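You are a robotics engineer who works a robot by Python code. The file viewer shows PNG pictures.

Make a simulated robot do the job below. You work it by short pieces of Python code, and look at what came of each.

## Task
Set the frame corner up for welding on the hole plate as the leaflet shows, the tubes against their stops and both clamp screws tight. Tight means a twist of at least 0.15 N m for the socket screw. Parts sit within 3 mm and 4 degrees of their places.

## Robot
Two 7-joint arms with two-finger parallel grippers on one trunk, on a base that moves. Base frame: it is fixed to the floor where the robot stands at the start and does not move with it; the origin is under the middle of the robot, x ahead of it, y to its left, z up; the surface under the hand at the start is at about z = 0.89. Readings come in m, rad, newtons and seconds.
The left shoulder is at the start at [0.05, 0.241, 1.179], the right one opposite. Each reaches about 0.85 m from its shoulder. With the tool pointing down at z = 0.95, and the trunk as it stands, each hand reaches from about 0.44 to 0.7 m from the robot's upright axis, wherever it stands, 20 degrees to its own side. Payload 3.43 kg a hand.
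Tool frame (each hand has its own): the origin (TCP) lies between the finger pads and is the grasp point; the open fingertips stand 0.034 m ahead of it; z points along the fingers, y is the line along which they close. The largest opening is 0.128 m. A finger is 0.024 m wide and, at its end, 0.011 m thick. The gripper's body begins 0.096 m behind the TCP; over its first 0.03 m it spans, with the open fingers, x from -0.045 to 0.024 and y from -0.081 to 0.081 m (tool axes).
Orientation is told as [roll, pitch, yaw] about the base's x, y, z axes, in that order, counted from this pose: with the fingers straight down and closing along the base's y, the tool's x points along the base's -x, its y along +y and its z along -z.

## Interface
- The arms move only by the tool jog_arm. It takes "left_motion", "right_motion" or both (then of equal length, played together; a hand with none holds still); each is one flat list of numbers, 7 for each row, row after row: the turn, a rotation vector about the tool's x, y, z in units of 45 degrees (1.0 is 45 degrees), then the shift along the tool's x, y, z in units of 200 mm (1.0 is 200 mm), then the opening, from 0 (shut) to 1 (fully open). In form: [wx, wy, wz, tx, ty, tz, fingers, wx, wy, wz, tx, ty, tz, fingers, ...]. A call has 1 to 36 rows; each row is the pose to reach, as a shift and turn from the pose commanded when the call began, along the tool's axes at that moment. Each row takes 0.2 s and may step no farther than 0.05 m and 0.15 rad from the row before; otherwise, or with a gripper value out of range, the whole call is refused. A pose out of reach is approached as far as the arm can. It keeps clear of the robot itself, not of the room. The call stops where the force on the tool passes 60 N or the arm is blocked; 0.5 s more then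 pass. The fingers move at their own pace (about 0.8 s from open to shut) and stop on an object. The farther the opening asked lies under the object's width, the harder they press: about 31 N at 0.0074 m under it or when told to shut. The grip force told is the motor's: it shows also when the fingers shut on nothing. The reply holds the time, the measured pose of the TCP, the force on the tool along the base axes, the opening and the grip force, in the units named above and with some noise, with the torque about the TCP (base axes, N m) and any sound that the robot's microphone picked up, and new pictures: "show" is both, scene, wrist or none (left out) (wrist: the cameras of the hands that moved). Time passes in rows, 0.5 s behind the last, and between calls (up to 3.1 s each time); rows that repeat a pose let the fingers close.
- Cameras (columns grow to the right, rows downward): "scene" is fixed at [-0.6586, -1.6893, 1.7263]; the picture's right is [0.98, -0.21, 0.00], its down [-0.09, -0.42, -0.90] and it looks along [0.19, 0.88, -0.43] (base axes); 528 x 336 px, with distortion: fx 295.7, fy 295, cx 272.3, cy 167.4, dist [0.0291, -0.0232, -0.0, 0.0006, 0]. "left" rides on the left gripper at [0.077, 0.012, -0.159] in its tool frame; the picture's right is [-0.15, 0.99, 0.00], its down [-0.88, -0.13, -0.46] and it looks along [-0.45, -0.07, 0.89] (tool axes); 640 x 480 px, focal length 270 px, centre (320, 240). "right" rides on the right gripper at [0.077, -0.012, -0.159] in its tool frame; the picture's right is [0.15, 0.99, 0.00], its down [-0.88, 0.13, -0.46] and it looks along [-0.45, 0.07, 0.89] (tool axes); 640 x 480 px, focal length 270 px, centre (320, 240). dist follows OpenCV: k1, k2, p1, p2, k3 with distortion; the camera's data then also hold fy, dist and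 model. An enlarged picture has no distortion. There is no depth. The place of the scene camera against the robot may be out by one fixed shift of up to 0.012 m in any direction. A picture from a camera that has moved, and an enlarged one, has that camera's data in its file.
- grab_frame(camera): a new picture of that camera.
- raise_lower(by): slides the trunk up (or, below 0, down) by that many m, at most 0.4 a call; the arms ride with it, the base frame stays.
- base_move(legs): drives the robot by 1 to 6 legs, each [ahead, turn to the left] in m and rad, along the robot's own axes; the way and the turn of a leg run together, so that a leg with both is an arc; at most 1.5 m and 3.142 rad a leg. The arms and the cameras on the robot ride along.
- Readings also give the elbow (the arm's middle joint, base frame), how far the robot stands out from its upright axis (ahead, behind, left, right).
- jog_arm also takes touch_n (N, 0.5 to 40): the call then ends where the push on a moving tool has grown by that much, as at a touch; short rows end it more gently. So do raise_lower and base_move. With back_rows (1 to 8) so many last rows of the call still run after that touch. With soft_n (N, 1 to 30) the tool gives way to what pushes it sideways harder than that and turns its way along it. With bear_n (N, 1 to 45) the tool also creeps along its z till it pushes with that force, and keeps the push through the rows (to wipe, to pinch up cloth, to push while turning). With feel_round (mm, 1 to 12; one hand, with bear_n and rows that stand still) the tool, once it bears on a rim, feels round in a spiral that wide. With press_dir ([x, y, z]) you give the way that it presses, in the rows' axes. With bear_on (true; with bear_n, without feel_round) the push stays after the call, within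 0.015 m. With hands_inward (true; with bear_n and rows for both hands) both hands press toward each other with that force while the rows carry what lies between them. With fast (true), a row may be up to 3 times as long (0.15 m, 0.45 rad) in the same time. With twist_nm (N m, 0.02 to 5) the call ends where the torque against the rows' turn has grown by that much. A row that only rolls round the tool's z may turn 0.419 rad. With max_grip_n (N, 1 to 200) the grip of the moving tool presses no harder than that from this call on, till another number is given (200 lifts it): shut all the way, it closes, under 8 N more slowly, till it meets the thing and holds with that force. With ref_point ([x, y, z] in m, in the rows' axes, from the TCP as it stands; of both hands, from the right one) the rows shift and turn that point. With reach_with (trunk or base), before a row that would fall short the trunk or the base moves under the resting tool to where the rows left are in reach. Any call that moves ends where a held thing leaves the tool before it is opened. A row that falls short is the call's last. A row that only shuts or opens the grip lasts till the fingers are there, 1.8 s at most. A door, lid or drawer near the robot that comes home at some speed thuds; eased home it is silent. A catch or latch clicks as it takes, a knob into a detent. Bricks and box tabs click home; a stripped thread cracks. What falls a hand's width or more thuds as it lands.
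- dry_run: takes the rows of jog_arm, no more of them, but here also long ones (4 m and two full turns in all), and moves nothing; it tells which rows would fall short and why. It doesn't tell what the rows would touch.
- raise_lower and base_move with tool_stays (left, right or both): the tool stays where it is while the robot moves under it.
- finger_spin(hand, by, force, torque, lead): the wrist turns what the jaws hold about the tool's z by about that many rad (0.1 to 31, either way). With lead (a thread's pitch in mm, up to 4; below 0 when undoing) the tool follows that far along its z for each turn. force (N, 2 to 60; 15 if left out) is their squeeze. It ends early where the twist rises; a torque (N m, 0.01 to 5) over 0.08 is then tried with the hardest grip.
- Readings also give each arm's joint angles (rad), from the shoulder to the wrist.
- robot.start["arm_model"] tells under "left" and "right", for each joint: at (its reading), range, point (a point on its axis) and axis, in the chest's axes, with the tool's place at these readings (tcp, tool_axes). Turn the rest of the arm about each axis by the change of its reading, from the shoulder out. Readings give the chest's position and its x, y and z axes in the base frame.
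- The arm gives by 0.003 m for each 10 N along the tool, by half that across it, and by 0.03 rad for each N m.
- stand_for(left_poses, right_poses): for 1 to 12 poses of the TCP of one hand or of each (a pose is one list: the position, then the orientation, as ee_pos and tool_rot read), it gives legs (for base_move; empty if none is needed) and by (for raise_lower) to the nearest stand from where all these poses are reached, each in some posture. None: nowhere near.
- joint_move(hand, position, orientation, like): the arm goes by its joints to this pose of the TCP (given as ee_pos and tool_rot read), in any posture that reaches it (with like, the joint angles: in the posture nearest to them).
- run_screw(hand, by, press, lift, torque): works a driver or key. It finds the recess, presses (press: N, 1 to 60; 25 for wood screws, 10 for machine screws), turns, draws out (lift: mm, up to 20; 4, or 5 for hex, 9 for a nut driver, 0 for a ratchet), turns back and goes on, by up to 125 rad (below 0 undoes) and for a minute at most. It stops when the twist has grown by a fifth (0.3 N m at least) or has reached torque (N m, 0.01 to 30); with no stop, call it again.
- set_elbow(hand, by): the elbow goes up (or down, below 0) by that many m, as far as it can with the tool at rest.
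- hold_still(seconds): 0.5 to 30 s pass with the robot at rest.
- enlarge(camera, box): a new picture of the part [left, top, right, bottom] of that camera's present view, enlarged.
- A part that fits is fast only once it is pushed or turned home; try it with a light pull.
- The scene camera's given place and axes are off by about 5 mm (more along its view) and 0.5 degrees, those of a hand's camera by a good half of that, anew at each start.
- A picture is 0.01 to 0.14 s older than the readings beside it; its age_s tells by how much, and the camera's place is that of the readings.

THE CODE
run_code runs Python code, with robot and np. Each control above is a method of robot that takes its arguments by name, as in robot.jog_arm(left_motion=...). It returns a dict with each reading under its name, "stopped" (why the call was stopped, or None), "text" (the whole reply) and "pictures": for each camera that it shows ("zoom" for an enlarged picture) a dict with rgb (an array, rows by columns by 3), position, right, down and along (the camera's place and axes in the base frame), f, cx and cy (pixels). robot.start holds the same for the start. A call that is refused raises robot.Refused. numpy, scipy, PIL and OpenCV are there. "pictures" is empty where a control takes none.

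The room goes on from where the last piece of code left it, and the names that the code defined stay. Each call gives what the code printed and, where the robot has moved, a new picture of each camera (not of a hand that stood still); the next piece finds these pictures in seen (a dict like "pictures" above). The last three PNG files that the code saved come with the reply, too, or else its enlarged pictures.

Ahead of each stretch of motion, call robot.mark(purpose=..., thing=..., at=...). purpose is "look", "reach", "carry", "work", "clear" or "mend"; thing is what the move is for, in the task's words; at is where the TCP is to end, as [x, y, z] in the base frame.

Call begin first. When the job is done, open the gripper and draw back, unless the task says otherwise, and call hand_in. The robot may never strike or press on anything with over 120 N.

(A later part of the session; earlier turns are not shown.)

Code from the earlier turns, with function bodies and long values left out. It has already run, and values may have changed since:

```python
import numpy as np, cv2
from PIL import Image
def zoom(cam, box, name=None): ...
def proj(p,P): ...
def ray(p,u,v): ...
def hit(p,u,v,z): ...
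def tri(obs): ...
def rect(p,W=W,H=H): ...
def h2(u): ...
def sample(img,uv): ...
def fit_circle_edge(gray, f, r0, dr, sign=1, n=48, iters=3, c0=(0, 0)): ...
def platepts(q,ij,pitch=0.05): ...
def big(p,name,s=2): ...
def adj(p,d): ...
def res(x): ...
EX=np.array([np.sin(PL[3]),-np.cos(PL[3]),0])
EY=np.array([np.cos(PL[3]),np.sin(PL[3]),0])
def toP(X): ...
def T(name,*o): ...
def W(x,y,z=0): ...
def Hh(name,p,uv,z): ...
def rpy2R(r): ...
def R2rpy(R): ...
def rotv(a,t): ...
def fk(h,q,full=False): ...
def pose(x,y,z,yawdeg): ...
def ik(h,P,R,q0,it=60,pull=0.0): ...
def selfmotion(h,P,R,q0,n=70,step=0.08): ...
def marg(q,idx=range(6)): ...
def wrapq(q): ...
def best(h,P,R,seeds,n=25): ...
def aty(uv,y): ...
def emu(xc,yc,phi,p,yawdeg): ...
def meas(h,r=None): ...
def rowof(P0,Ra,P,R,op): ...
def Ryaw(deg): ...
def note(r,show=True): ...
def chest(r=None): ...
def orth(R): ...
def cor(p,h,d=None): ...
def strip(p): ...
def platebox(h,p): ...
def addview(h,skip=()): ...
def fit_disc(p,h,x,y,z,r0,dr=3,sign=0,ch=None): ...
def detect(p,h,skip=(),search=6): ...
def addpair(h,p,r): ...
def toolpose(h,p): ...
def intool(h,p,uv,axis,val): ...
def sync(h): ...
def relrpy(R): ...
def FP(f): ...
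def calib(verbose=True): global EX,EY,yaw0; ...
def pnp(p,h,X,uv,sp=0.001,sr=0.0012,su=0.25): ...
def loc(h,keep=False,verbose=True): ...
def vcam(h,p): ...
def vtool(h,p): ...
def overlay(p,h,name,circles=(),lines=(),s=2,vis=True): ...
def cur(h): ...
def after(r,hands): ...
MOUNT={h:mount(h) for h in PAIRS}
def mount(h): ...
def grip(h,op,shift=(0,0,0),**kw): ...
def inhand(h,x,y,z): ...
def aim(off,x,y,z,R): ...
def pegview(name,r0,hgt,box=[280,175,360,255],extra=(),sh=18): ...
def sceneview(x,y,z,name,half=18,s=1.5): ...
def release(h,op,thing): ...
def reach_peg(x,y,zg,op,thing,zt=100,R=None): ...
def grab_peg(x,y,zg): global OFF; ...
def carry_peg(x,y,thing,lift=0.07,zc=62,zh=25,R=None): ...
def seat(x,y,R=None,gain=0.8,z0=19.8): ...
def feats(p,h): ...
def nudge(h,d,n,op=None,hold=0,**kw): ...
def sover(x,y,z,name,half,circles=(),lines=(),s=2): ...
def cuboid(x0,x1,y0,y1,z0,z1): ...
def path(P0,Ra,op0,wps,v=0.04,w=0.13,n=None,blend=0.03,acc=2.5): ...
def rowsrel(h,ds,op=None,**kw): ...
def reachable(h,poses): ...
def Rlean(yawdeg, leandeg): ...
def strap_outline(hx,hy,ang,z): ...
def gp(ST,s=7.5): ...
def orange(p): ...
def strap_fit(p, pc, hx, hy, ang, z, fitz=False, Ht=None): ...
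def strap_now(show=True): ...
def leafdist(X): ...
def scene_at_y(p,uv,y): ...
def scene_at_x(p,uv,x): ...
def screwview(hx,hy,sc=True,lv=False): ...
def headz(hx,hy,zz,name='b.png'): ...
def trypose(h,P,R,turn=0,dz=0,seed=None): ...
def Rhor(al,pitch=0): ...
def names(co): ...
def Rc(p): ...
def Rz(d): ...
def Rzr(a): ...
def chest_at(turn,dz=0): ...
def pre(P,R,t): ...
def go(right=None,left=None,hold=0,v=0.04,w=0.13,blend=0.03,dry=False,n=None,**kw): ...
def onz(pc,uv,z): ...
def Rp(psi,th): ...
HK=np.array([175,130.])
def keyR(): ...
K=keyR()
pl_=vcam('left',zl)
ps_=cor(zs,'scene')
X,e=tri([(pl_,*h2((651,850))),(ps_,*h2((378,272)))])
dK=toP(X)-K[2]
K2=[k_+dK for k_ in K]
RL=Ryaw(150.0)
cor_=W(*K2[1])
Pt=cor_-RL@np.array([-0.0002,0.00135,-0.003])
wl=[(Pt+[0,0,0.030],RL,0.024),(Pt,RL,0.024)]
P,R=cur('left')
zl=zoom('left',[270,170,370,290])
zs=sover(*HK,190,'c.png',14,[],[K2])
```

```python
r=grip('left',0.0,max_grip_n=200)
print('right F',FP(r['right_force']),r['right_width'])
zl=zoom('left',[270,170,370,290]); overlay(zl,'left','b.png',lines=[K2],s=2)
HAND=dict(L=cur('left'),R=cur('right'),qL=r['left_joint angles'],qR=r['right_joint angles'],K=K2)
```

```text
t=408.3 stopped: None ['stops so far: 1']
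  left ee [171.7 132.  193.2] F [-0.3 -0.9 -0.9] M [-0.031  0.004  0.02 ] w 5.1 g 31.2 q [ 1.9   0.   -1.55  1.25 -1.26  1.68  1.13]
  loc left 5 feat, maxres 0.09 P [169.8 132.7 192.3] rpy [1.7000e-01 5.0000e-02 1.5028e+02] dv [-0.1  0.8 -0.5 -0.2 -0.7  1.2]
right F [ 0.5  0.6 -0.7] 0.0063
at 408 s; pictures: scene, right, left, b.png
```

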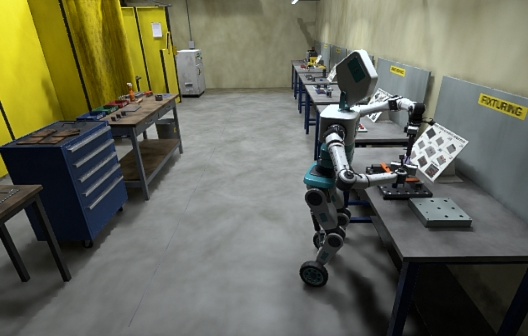

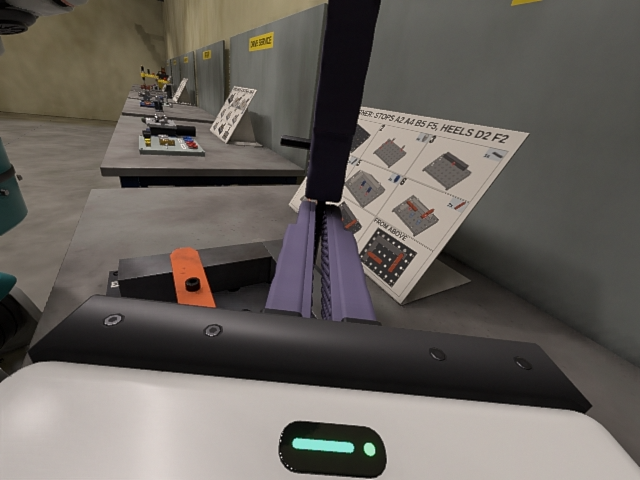

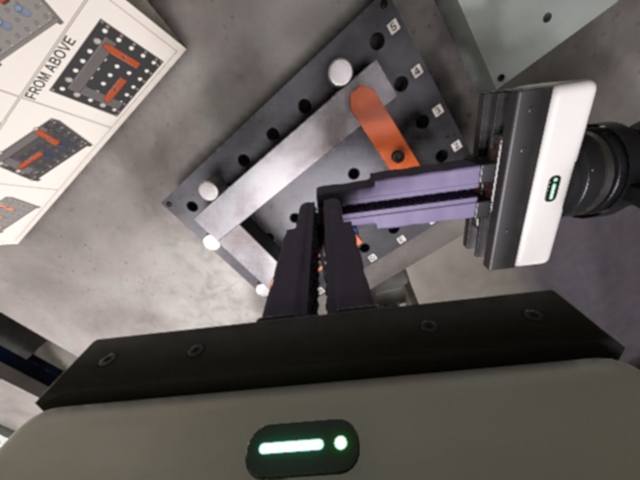

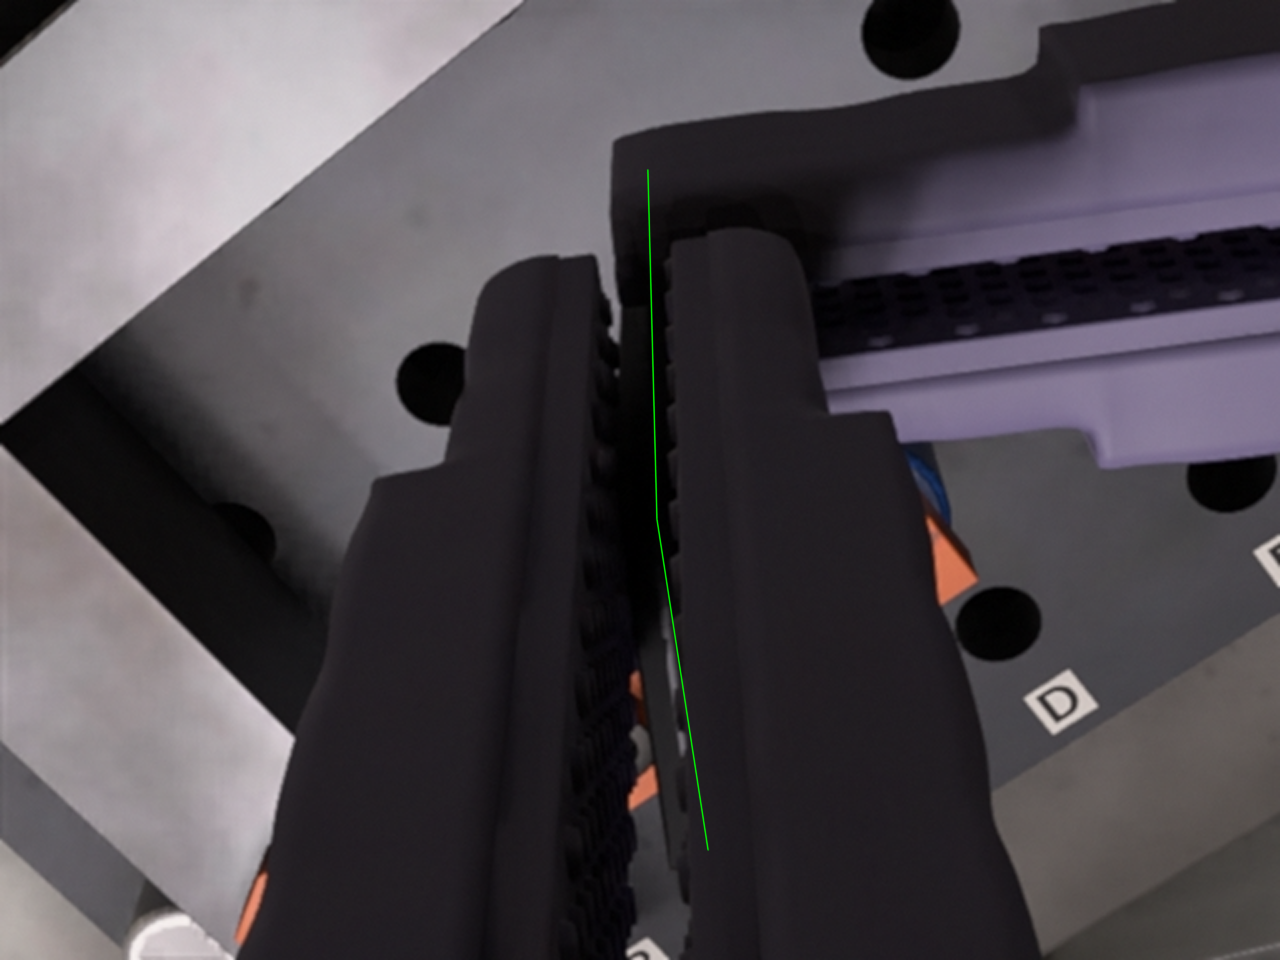

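```python
def topview(p,h,x,y,z,name,half=8,s=50,gamma=0.45,hexang=None,hz=None,ret=False):
    pc=vcam(h,p) if h!='scene' else cor(p,h); n=int(2*half*s); gx,gy=np.meshgrid(np.linspace(-half,half,n),np.linspace(half,-half,n))
    X=W(x,y,z)+(np.outer(gx.ravel(),EX)+np.outer(gy.ravel(),EY))/1000; uv=proj(pc,X).astype(np.float32)
    im=cv2.remap(p['rgb'],uv[:,0].reshape(n,n),uv[:,1].reshape(n,n),cv2.INTER_CUBIC).astype(float)
    g=im.mean(2); hi=np.percentile(g[n//3:2*n//3,n//3:2*n//3],99.5)+3
    im=(np.clip(im/hi,0,1)**gamma*255).astype(np.uint8).copy()
    if hexang is not None:
        a=np.radians(hexang+60*np.arange(7)); pts=np.stack([n/2+3.5*s*np.cos(a),n/2-3.5*s*np.sin(a)],1)
        cv2.polylines(im,[np.int32(pts)],False,(0,255,0),1,cv2.LINE_AA)
    if ret: return im
    Image.fromarray(im).save(name)
def zat(h,x,y,z,half):
    uv=proj(vcam(h,sync(h)),W(x,y,z))[0]; return zoom(h,[int(uv[0]-half),int(uv[1]-half*.75),int(uv[0]+half),int(uv[1]+half*.75)])
def avg(h,x,y,z,half,n=6):
    ps=[zat(h,x,y,z,half) for _ in range(n)]; p=dict(ps[0]); p['rgb']=np.mean([q_['rgb'].astype(np.float32) for q_ in ps],0).astype(np.float32); return p
z2=zat('left',250,100,58,10); big(z2,'a.png'); print(z2['f'])
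topview(z2,'left',250,100,57.5,'b.png')
z1=zat('right',100,50,58,12); Image.fromarray((np.clip(cv2.resize(z1['rgb'],None,fx=2,fy=2)/90,0,1)**0.5*255).astype(np.uint8)).save('c.png')
```

```text
4325.6
at 408 s; pictures: a.png, b.png, c.png
```

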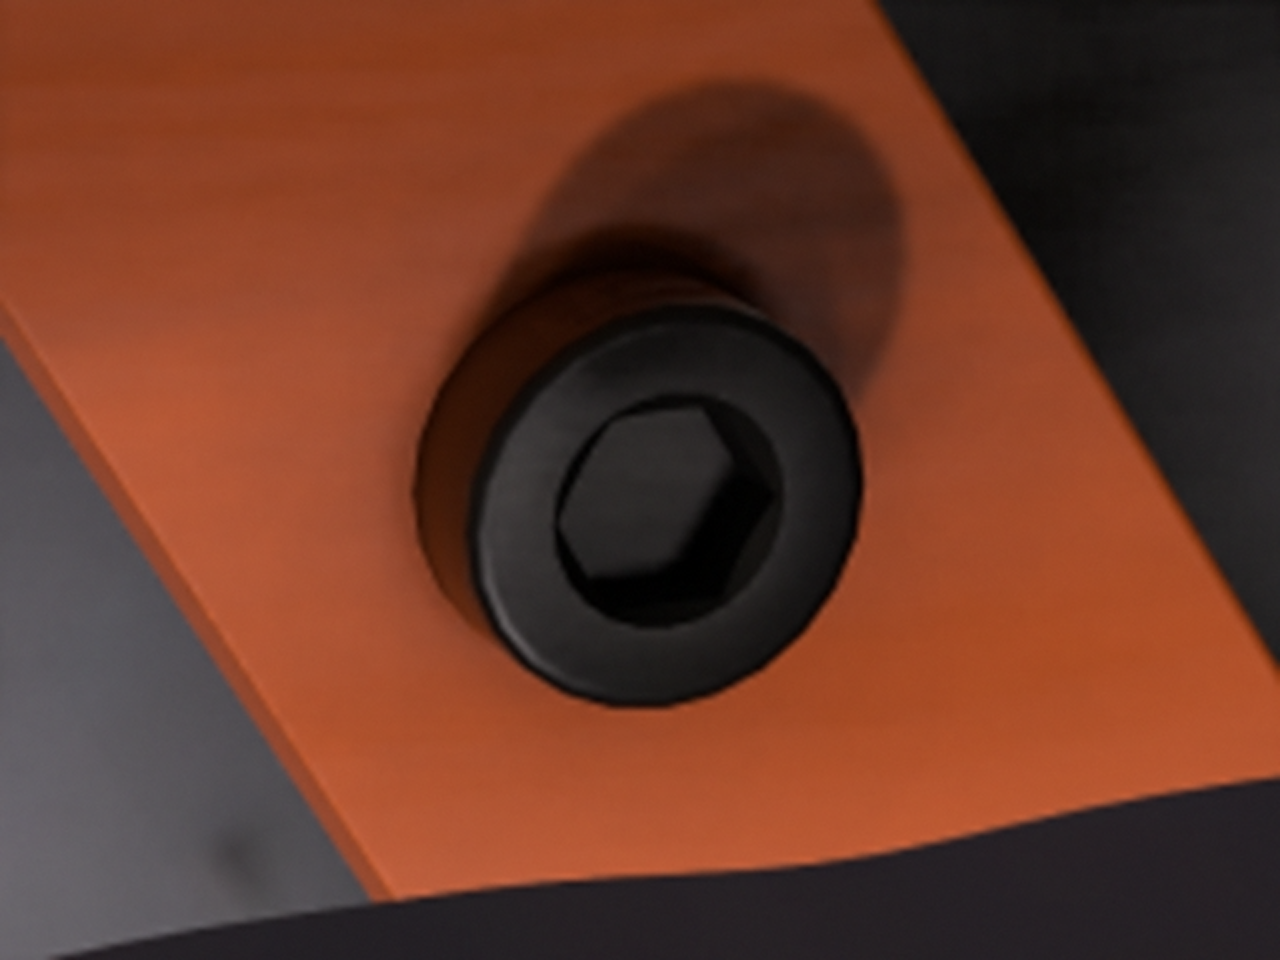

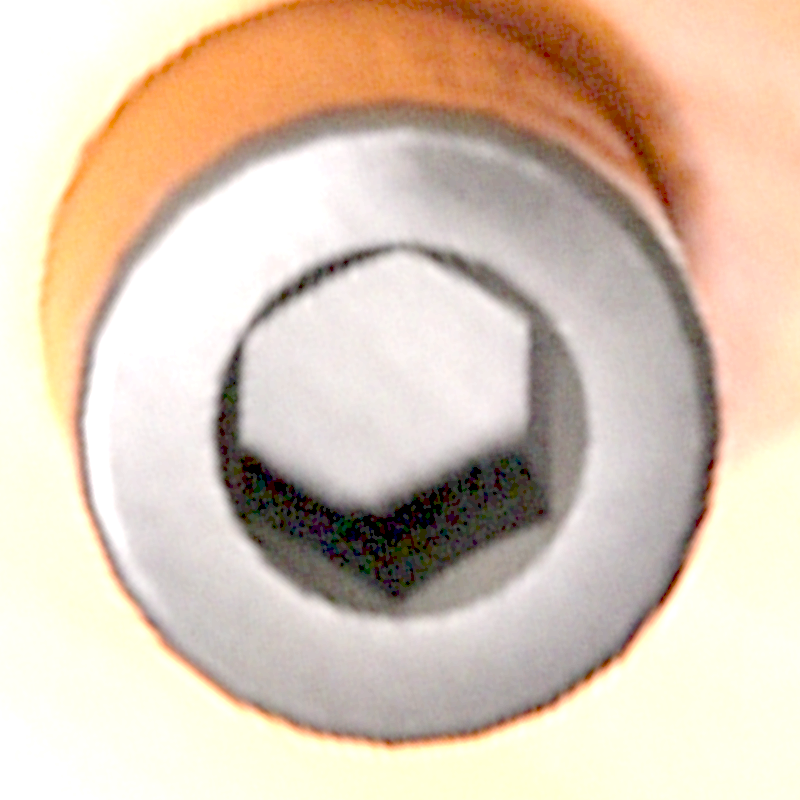

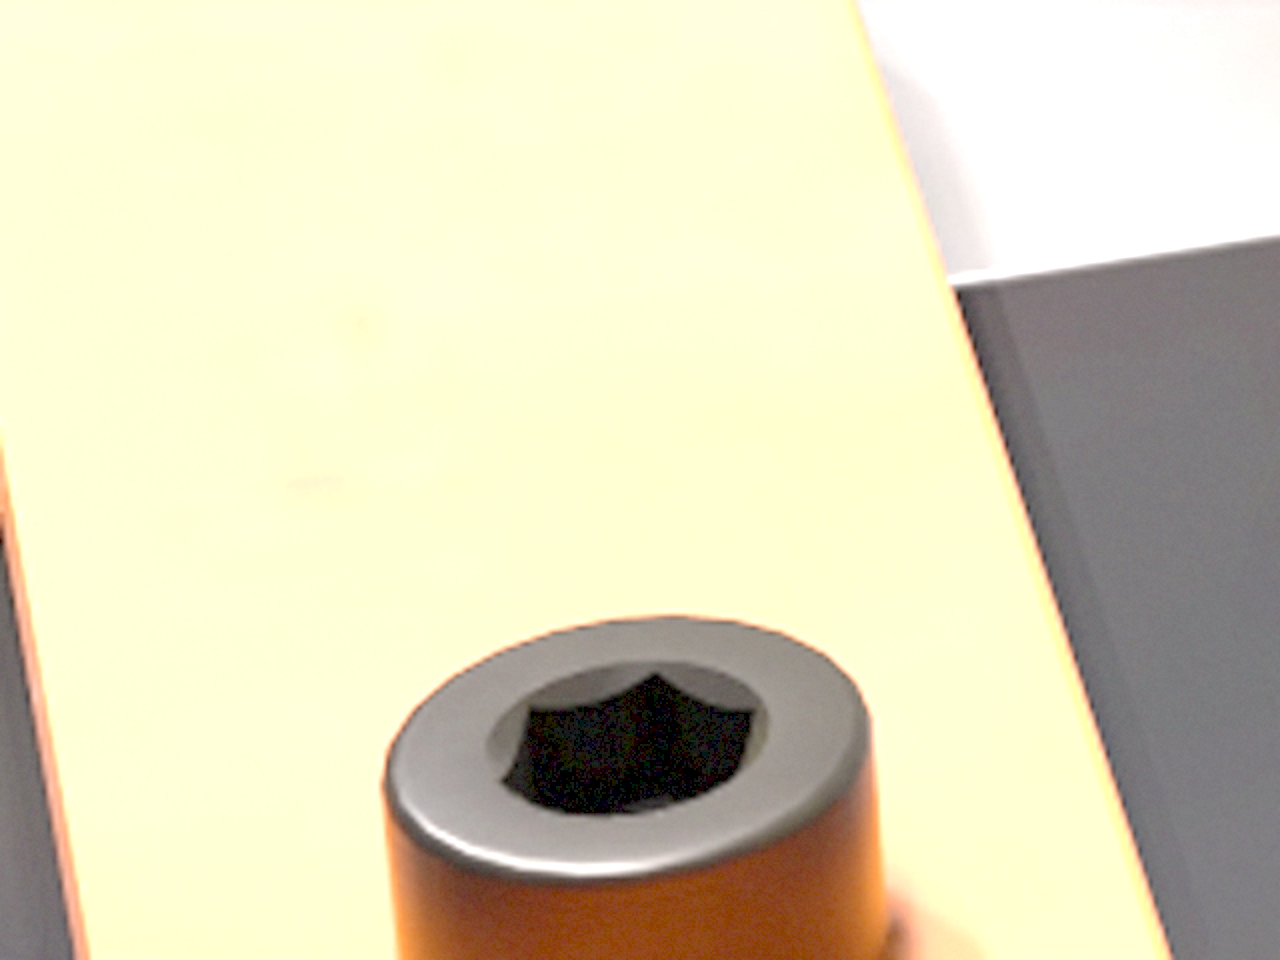

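```python
pc=vcam('right',z1); c1=onz(pc,h2((628,738)),52.7); print(c1)
for uv in [(656,673),(528,710),(501,780),(757,712)]:
    v_=onz(pc,h2(uv),52.5)-c1; print(v_.round(2),np.degrees(np.arctan2(v_[1],v_[0])).round(1)%60)
topview(z1,'right',*c1,'c.png')
```

```text
[104.2  48.7  52.7]
[-3.2  1.2 -0.2] 39.400000000000006
[-2.5 -2.3 -0.2] 42.599999999999994
[ 0.7 -3.5 -0.2] 41.3
[-0.4  3.5 -0.2] 36.5
at 408 s; pictures: c.png
```

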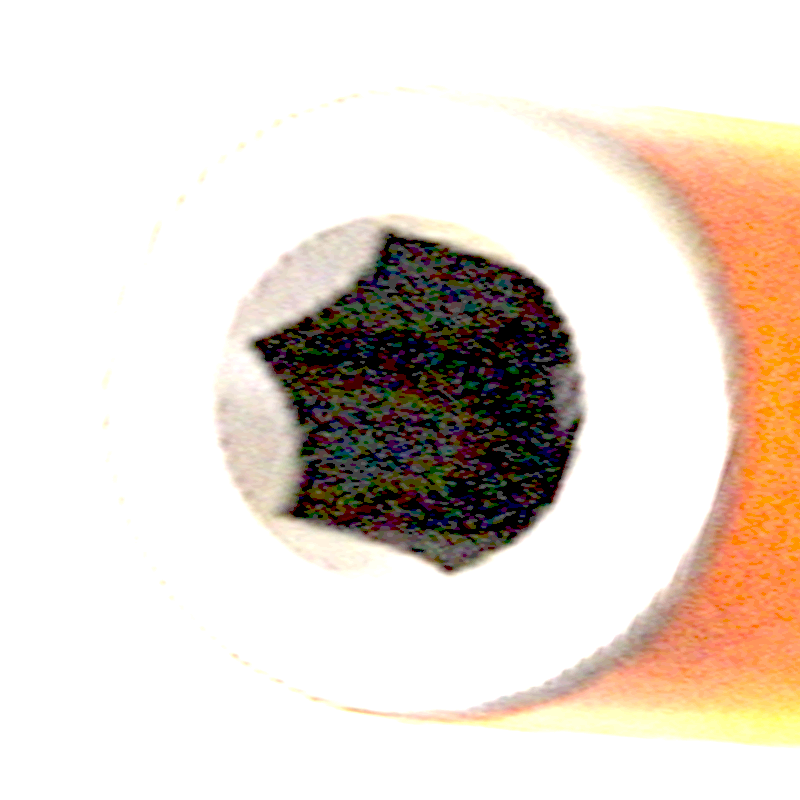

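```python
PB=HAND['R'][0]-HAND['R'][1][:,2]*0.17
robot.mark(purpose='clear',thing='hex key',at=list(PB))
r=grip('right',0.028)
KT=np.array([0.0004,0.00135,0.0881])
def keyL(KT_=None):
    KT_=KT if KT_ is None else KT_
    P,R=cur('left'); a=np.radians(60*np.arange(7)); hexa=np.stack([3.464*np.cos(a),3.464*np.sin(a),0*a],1)/1000
    return toP(P+R@KT_),[[toP(P+R@(KT_+q_)) for q_ in hexa],[toP(P+R@KT_),toP(P+R@(KT_-[0.0005,0,0.06]))]]
wr=[(PB,HAND['R'][1],0.028)]
R1=Ryaw(130); P1=aim(KT,100,50,66,R1)
wl=[(aim(KT,112,64,92,Ryaw(135)),Ryaw(135),0.0),(P1,R1,0.0)]
print(go(right=wr,left=wl,v=0.03,blend=0.02,dry=True))
pr=path(*cur('right'),0.028,wr,0.03,0.13,blend=0.02); pl=path(*cur('left'),0,wl,0.03,0.13,n=len(pr),blend=0.02)
for a,b in zip(pr,pl): print((a[1].T@(b[0]+b[1]@np.array([0,0.00135,0.047])-a[0])*1000).round(1), toP(b[0]+b[1]@KT))
```

```text
t=409.1 stopped: None ['stops so far: 1']
  right ee [197.7 116.3 141.6] F [ 0.6  0.6 -0.2] M [-0.004  0.02  -0.02 ] w 28.0 g 0.1 q [ 0.68  1.04 -0.93  1.86 -0.39  0.73 -1.64]
no features
every row is in reach
[ 4.8 -3.8 36.2] [169.1 130.  103.6]
[  3.5 -13.4  53.7] [162.8 122.6 102.3]
[  1.3 -29.4  81.8] [152.1 110.2 100.1]
[ -1.5 -49.7 111.6] [138.6  94.7  97.4]
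[ -4.3 -70.2 141.8] [124.9  78.9  94.6]
[-10.7 -89.5 171.4] [112.   64.   88.2]
[ -22.4 -100.3  198.4] [104.9  55.7  76.5]
[ -30.3 -105.8  214.7] [101.2  51.4  68.6]
[ -32.9 -107.6  220.2] [100.  50.  66.]
at 409 s; pictures: scene, right, 1088_zoom.png
```

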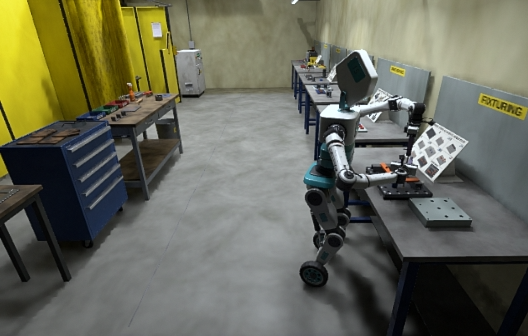

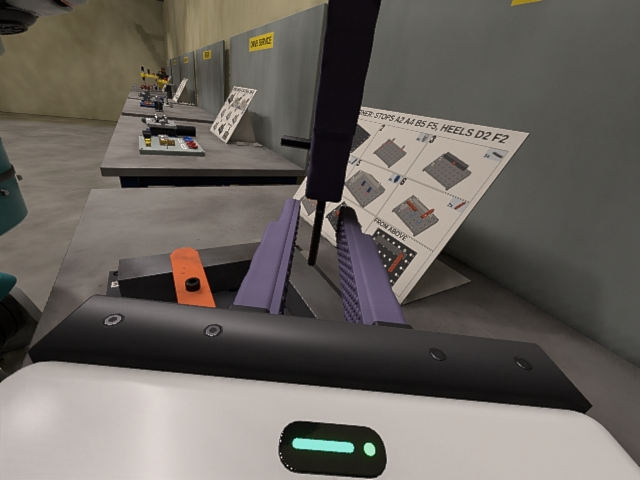

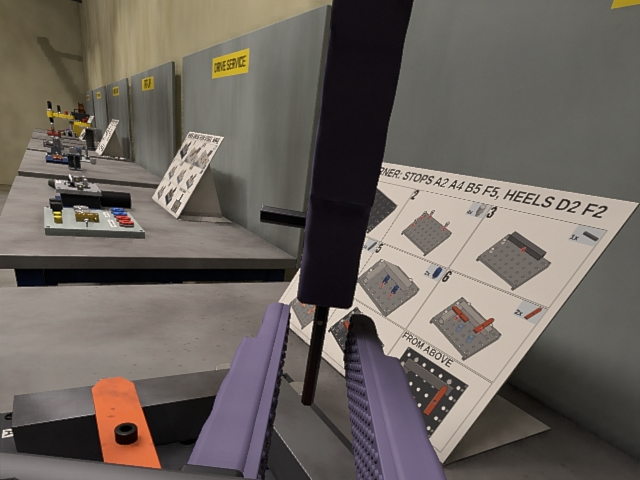

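```python
zr=zoom('right',[280,200,360,280]); overlay(zr,'right','c.png',lines=[K],s=2)
robot.mark(purpose='carry',thing='hex key',at=list(P1))
r=go(right=wr,left=wl,v=0.03,blend=0.02)
tp,LL=keyL(); print('tip',tp)
zl=zat('left',100,50,62,16); overlay(zl,'left','a.png',circles=[(100,50,58,6.5),(100,50,58,3.7)],lines=LL,s=2)
sover(100,50,66,'b.png',8,[(100,50,58,6.5)],LL)
```

```text
t=411.3 stopped: None ['stops so far: 1']
  right ee [345.   31.6 140. ] F [ 0.4 -0.2 -0.2] M [ 0.032 -0.054 -0.01 ] w 28.0 g 0.1 q [ 0.49  1.36 -0.79  1.66 -0.1   1.19 -1.86]
no features
  left ee [101.8  48.  154.7] F [-0.3  0.5  0.2] M [0.015 0.024 0.   ] w 5.1 g 30.7 q [ 1.86  0.17 -1.52  1.8  -1.27  1.61  1.15]
  loc left 8 feat, maxres 0.11 P [100.2  48.4 154.2] rpy [ -0.35  -0.   129.93] dv [-0.1 -0.  -0.7 -0.2 -0.4 -0.2]
tip [101.   48.   66.1]
at 411 s; pictures: scene, right, left, c.png, a.png, b.png
```

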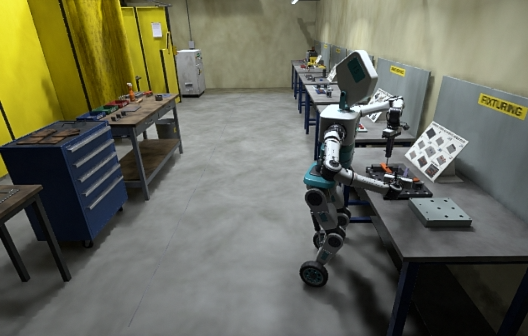

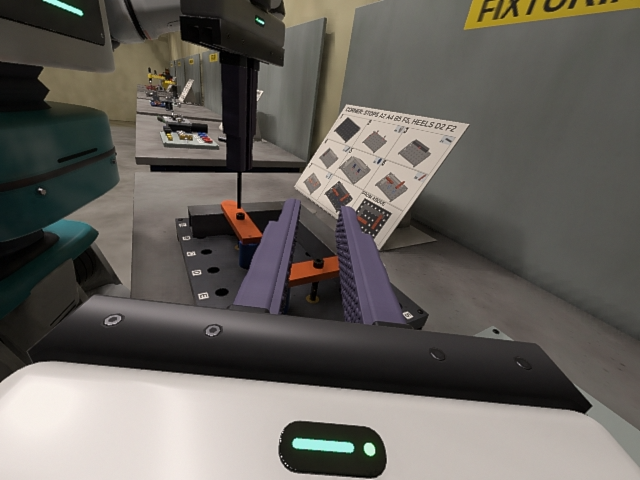

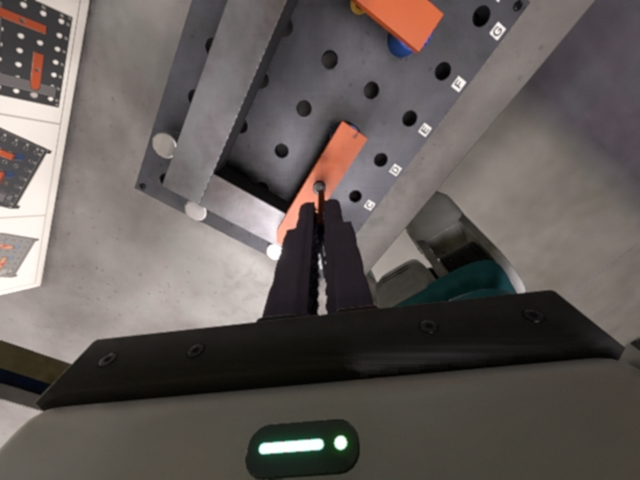

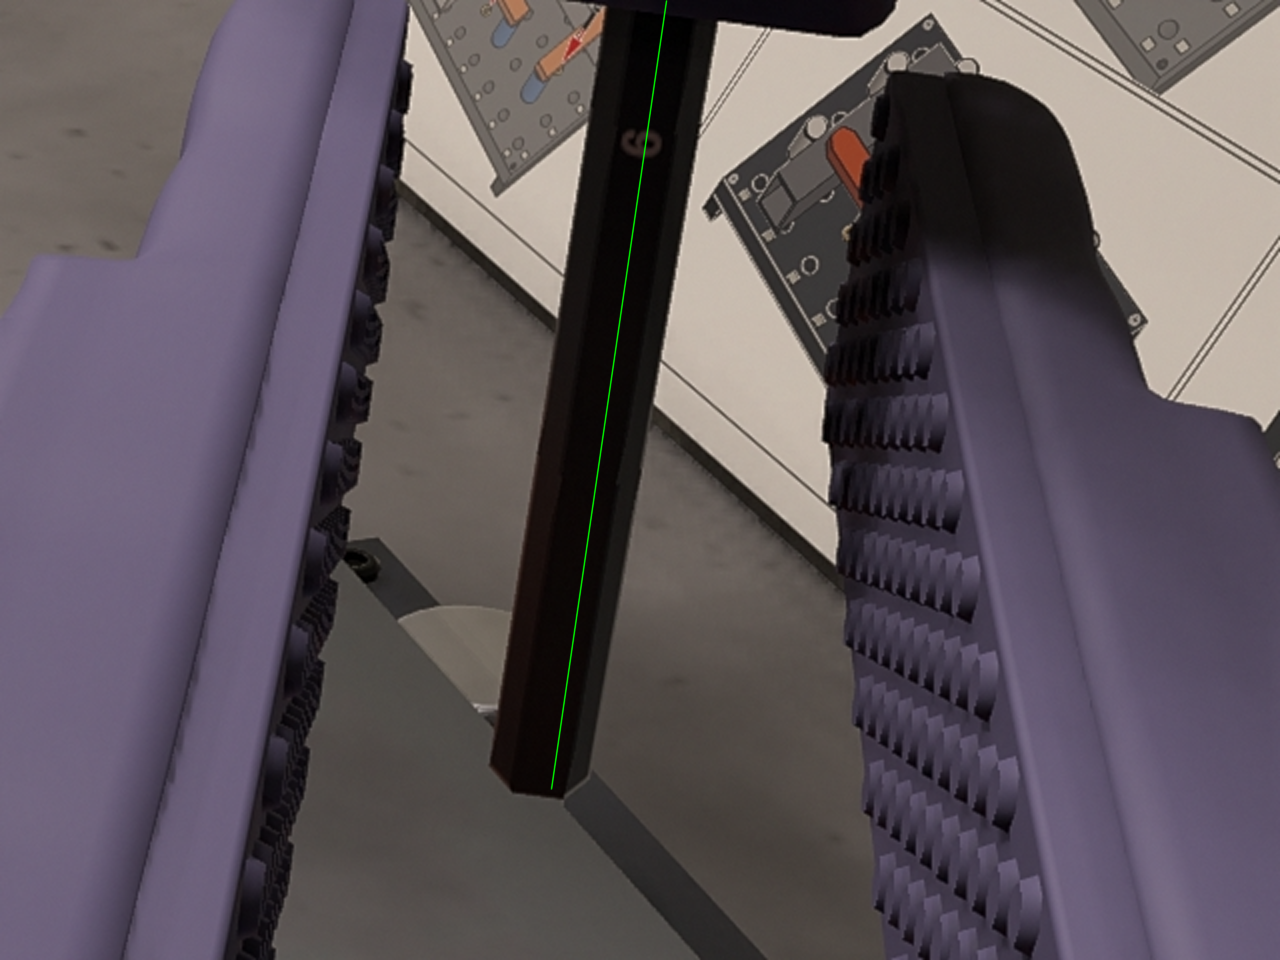

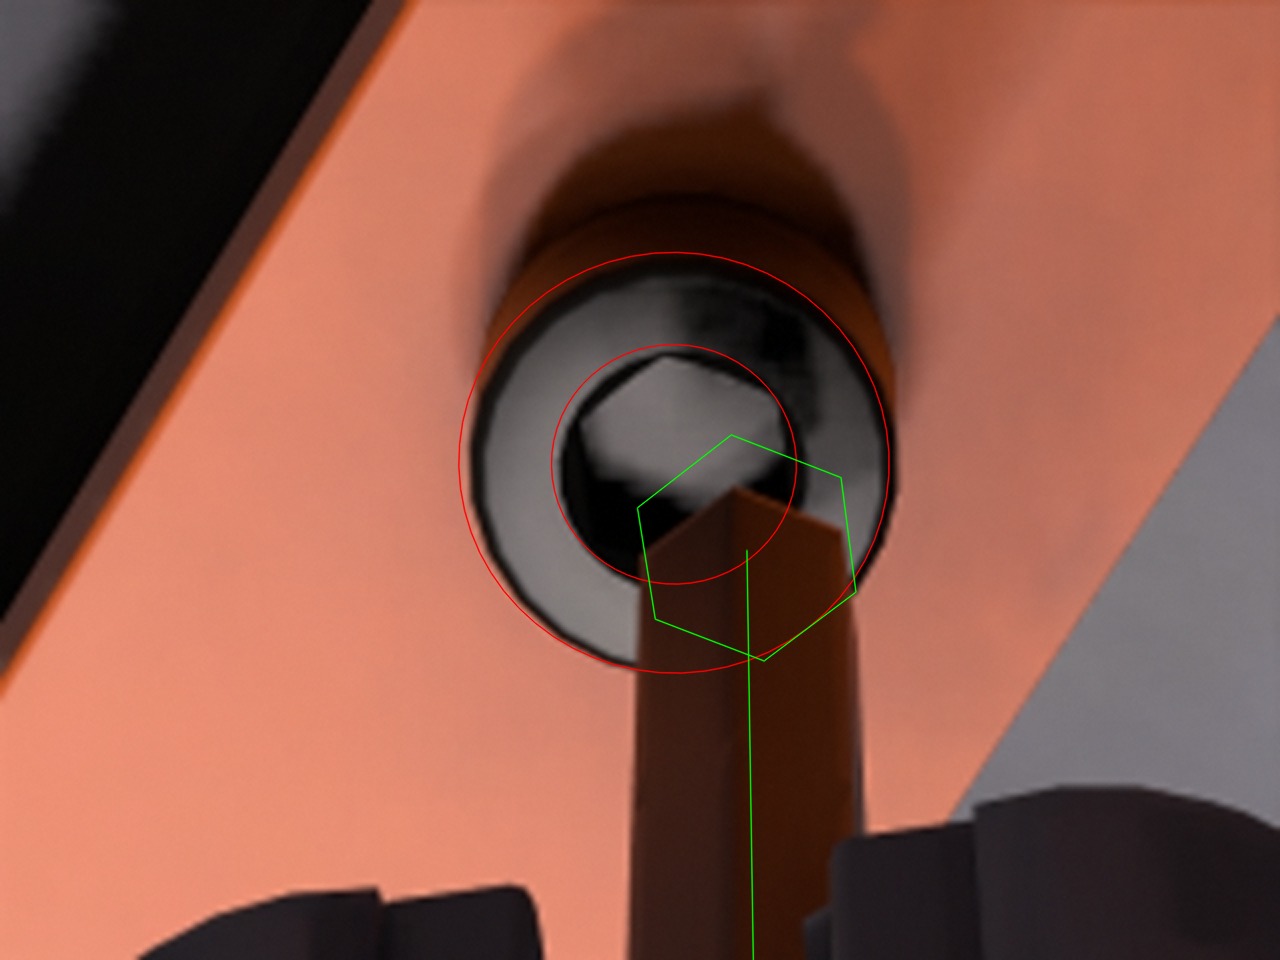

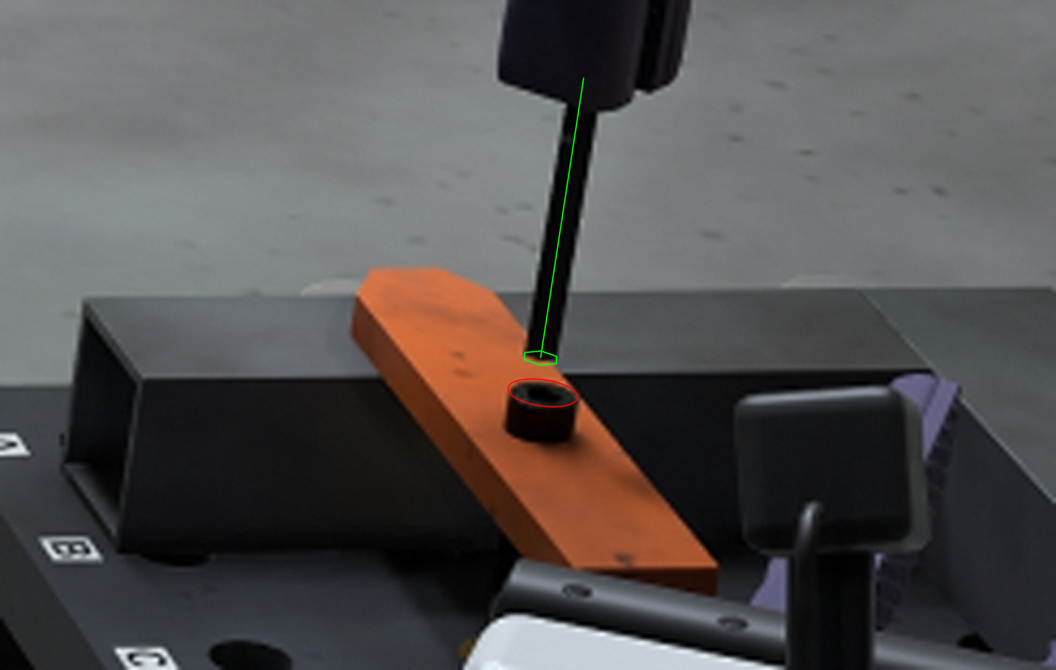

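```python
def tipfit(zl,pts,z):
    P,R=vtool('left',zl); pc=vcam('left',zl); o=R.T@(pc['position']-P); out=[]
    for uv in pts:
        d=R.T@ray(pc,*h2(uv)); out.append((o+d*(z/1000-o[2])/d[2])*1000)
    return np.array(out)
T_=tipfit(zl,[(735,488),(640,555),(840,532)],86.7); print(T_.round(2))
cen=np.mean([T_[0]-[3.464,0,0],T_[1]-[1.732,-3,0],T_[2]-[1.732,3,0]],0); print(cen)
KT=cen/1000
sc=onz(vcam('left',zl),h2((682,467)),58); print('socket',sc)
tp,LL=keyL(); print('tip',tp)
sover(100,50,66,'b.png',8,[(100,50,58,6.5)],LL)
zr=zoom('right',[225,195,255,225]); big(zr,'c.png')
```

```text
[[ 2.68  1.32 86.7 ]
 [ 1.1  -1.72 86.7 ]
 [ 0.93  4.16 86.7 ]]
[-0.74300341  1.25371573 86.7       ]
socket [100.1  49.7  58. ]
tip [100.1  47.3  67.5]
at 411 s; pictures: b.png, c.png
```

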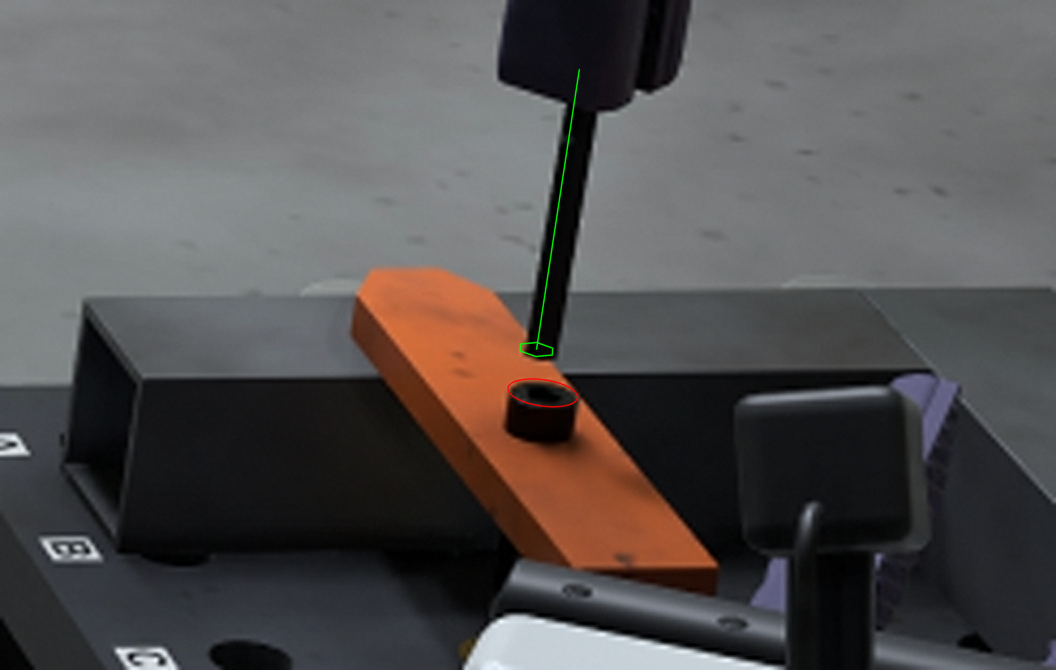

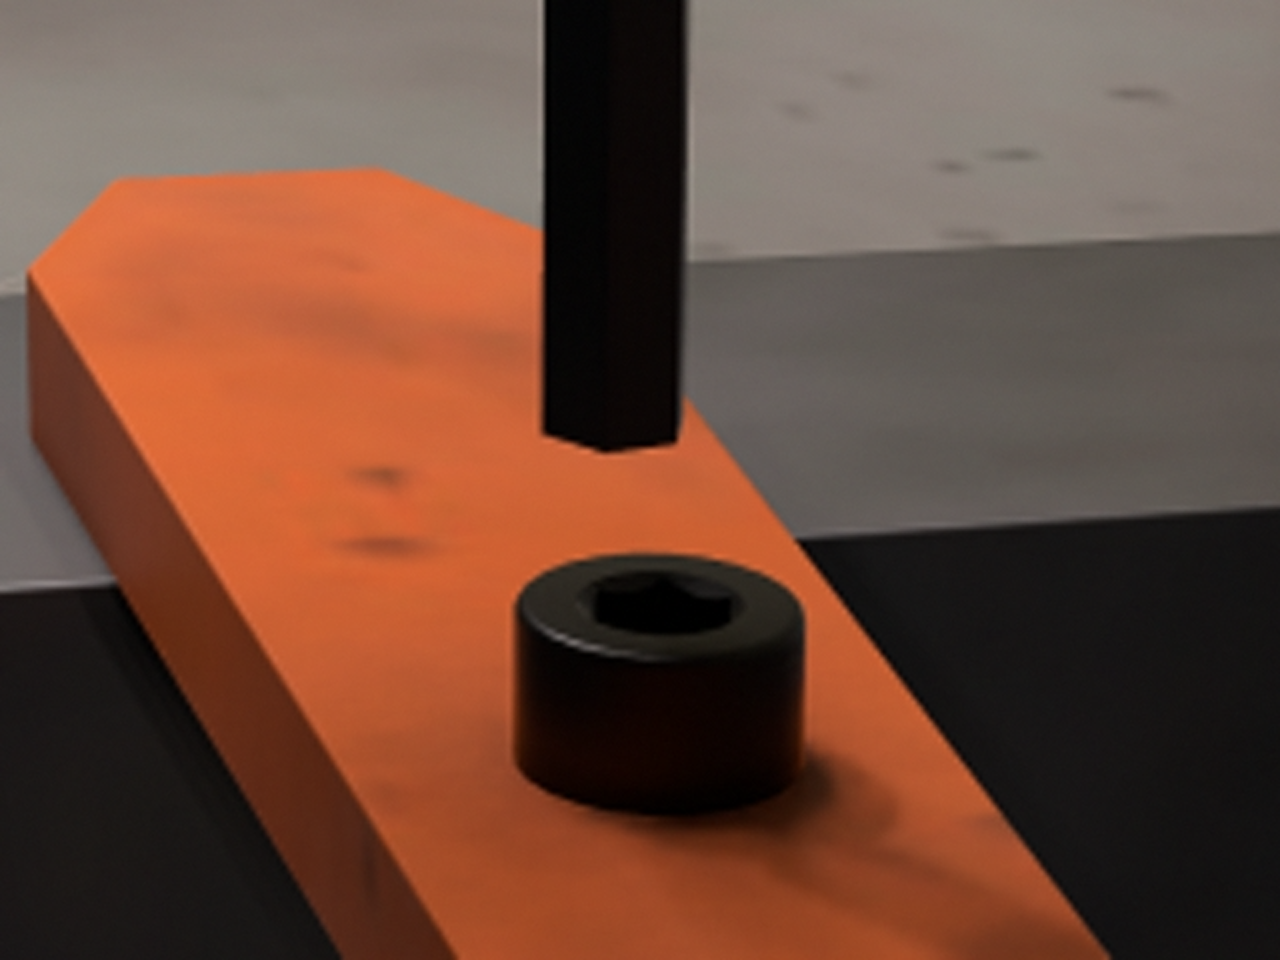

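```python
KT=np.array([-0.0008,0.00125,0.0872])
def keyview(hx,hy,box):
    global zl,zr
    tp,LL=keyL(); print('tip',tp)
    zl=zat('left',hx,hy,60,16); overlay(zl,'left','a.png',circles=[(hx,hy,58,6.5)],lines=LL[:1],s=2)
    zr=zoom('right',box); big(zr,'c.png')
r=nudge('left',(0.0,1.8,-6),3)
keyview(100,50,[225,195,255,225])
```

```text
t=412.2 stopped: None ['stops so far: 1']
  left ee [100.1  49.8 149. ] F [0.5 0.  1.3] M [0.017 0.014 0.02 ] w 5.1 g 30.8 q [ 1.85  0.18 -1.53  1.81 -1.28  1.6   1.14]
  loc left 8 feat, maxres 0.12 P [ 99.7  51.3 148.8] rpy [-3.4000e-01 -8.0000e-02  1.2998e+02] dv [ 1.3  1.1 -0.7 -0.5  0.   0.3]
tip [99.5 50.2 61.6]
at 412 s; pictures: scene, right, left, a.png, c.png
```

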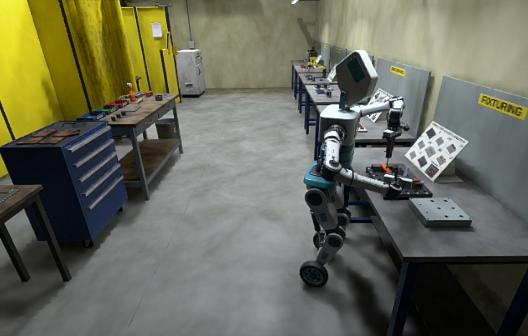

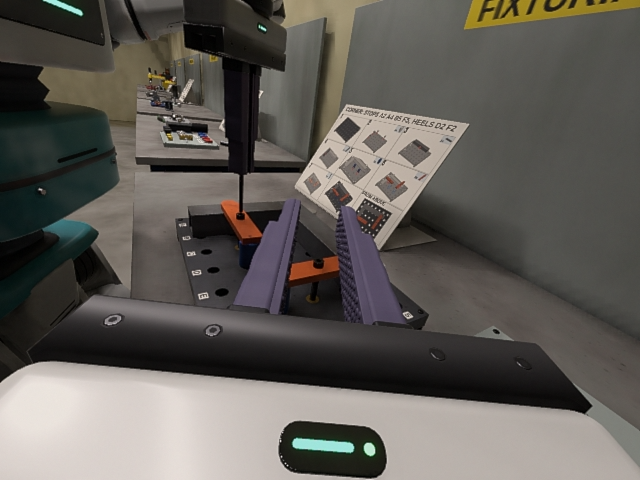

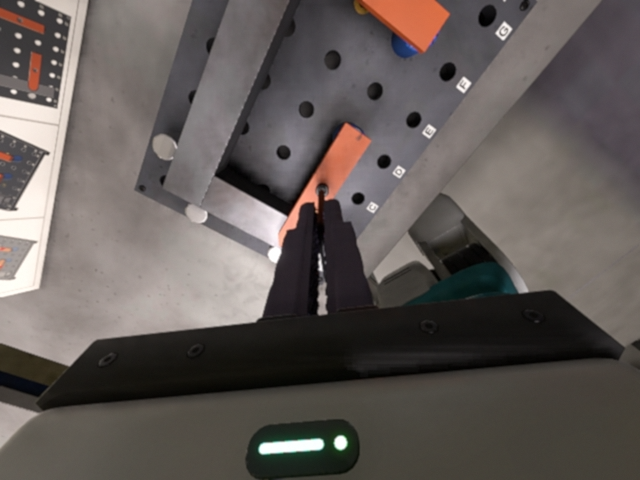

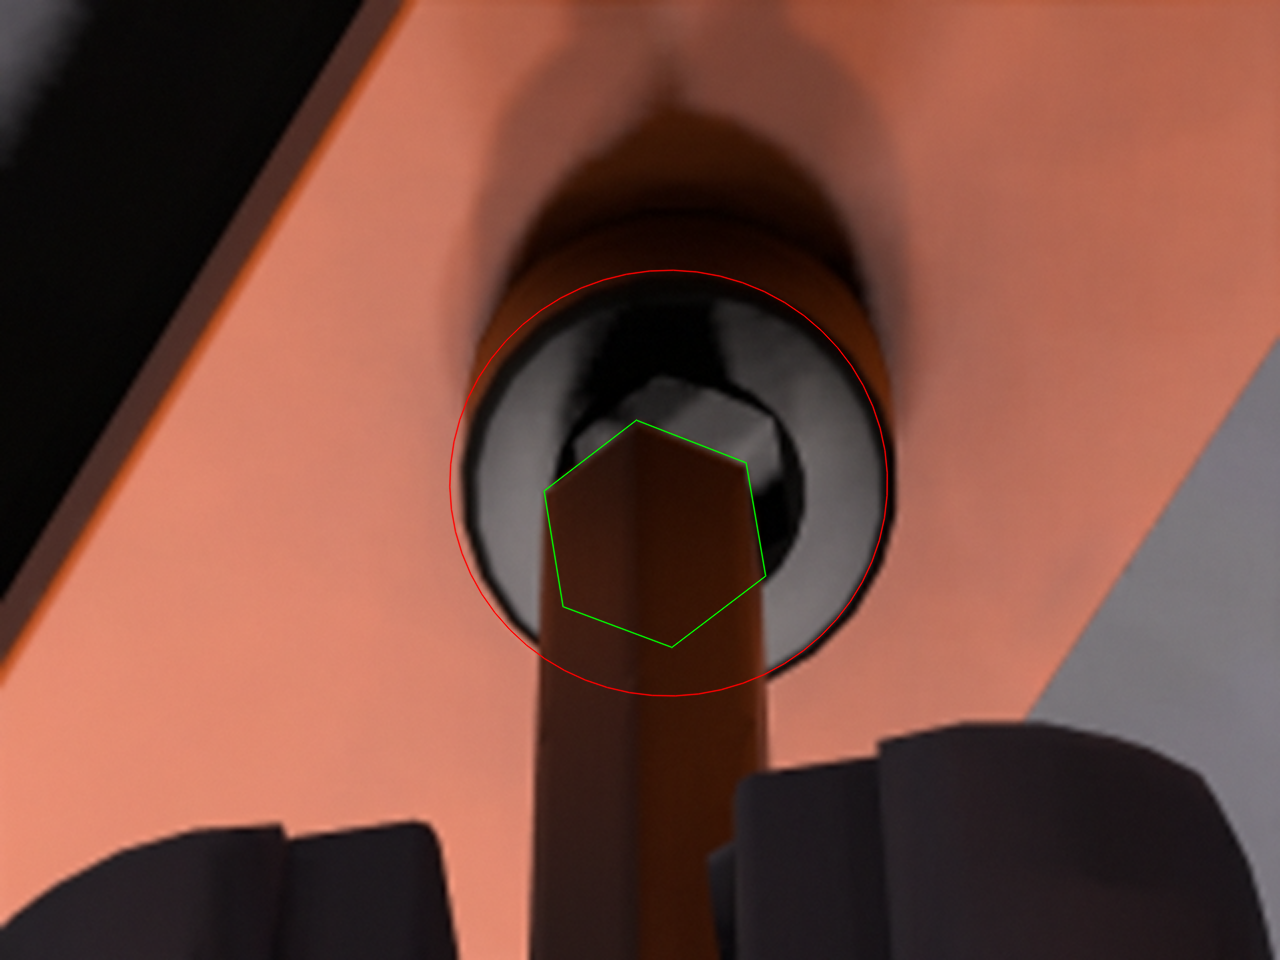

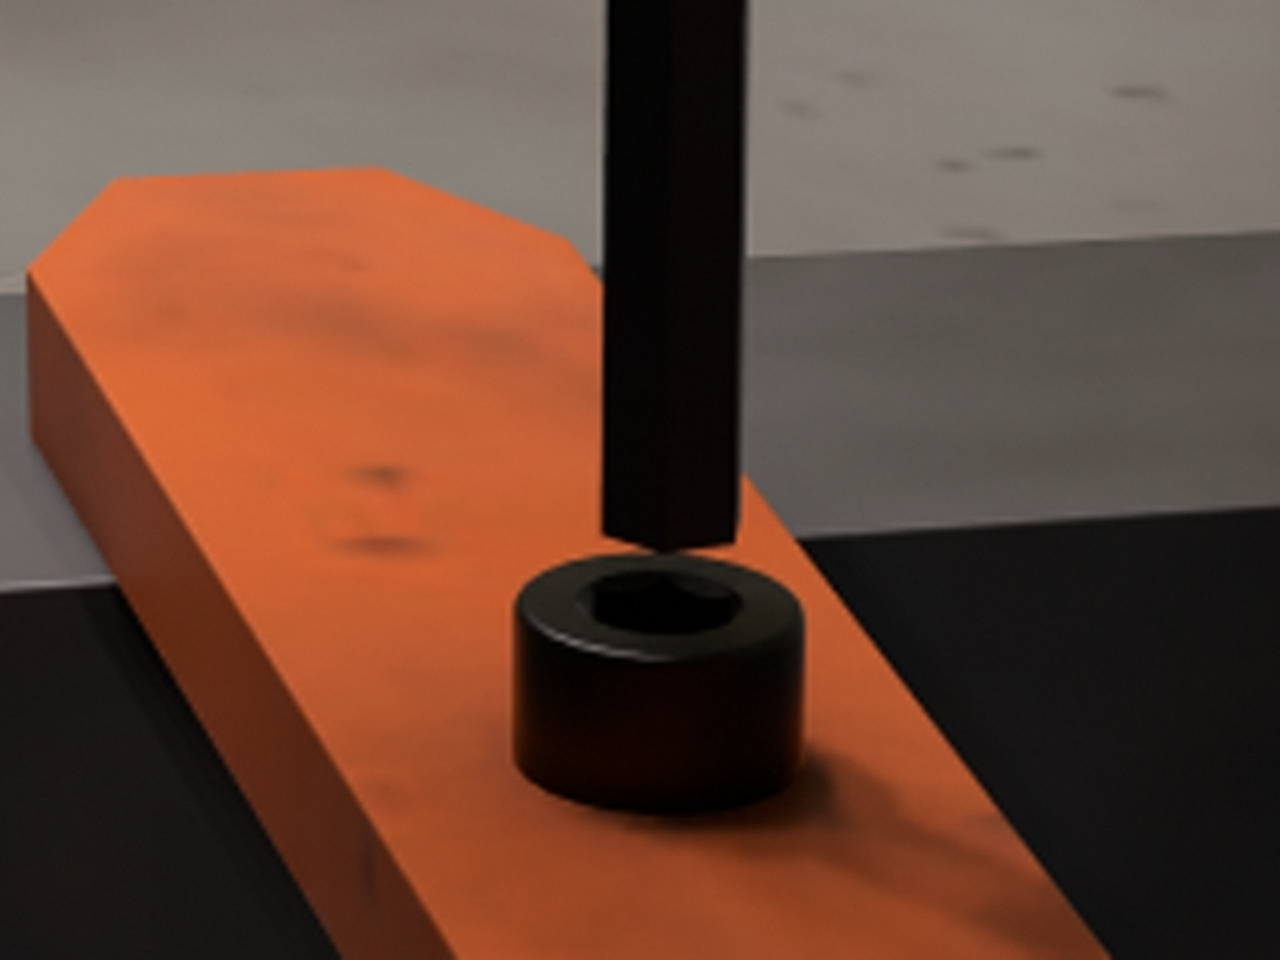

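```python
r=nudge('left',(0.4,-0.35,-2.2),2)
keyview(100,50,[225,195,255,225])
```

```text
t=412.9 stopped: None ['stops so far: 1']
  left ee [100.7  50.5 147.4] F [-0.3 -0.3 -0.1] M [-0.008  0.039 -0.02 ] w 5.1 g 31.3 q [ 1.85  0.18 -1.53  1.81 -1.29  1.6   1.14]
  loc left 8 feat, maxres 0.15 P [100.   51.3 147.3] rpy [-3.5000e-01 -8.0000e-02  1.2995e+02] dv [-0.6  0.6 -0.  -0.5 -0.6 -0.5]
tip [99.7 50.2 60.1]
at 413 s; pictures: scene, a.png, c.png
```

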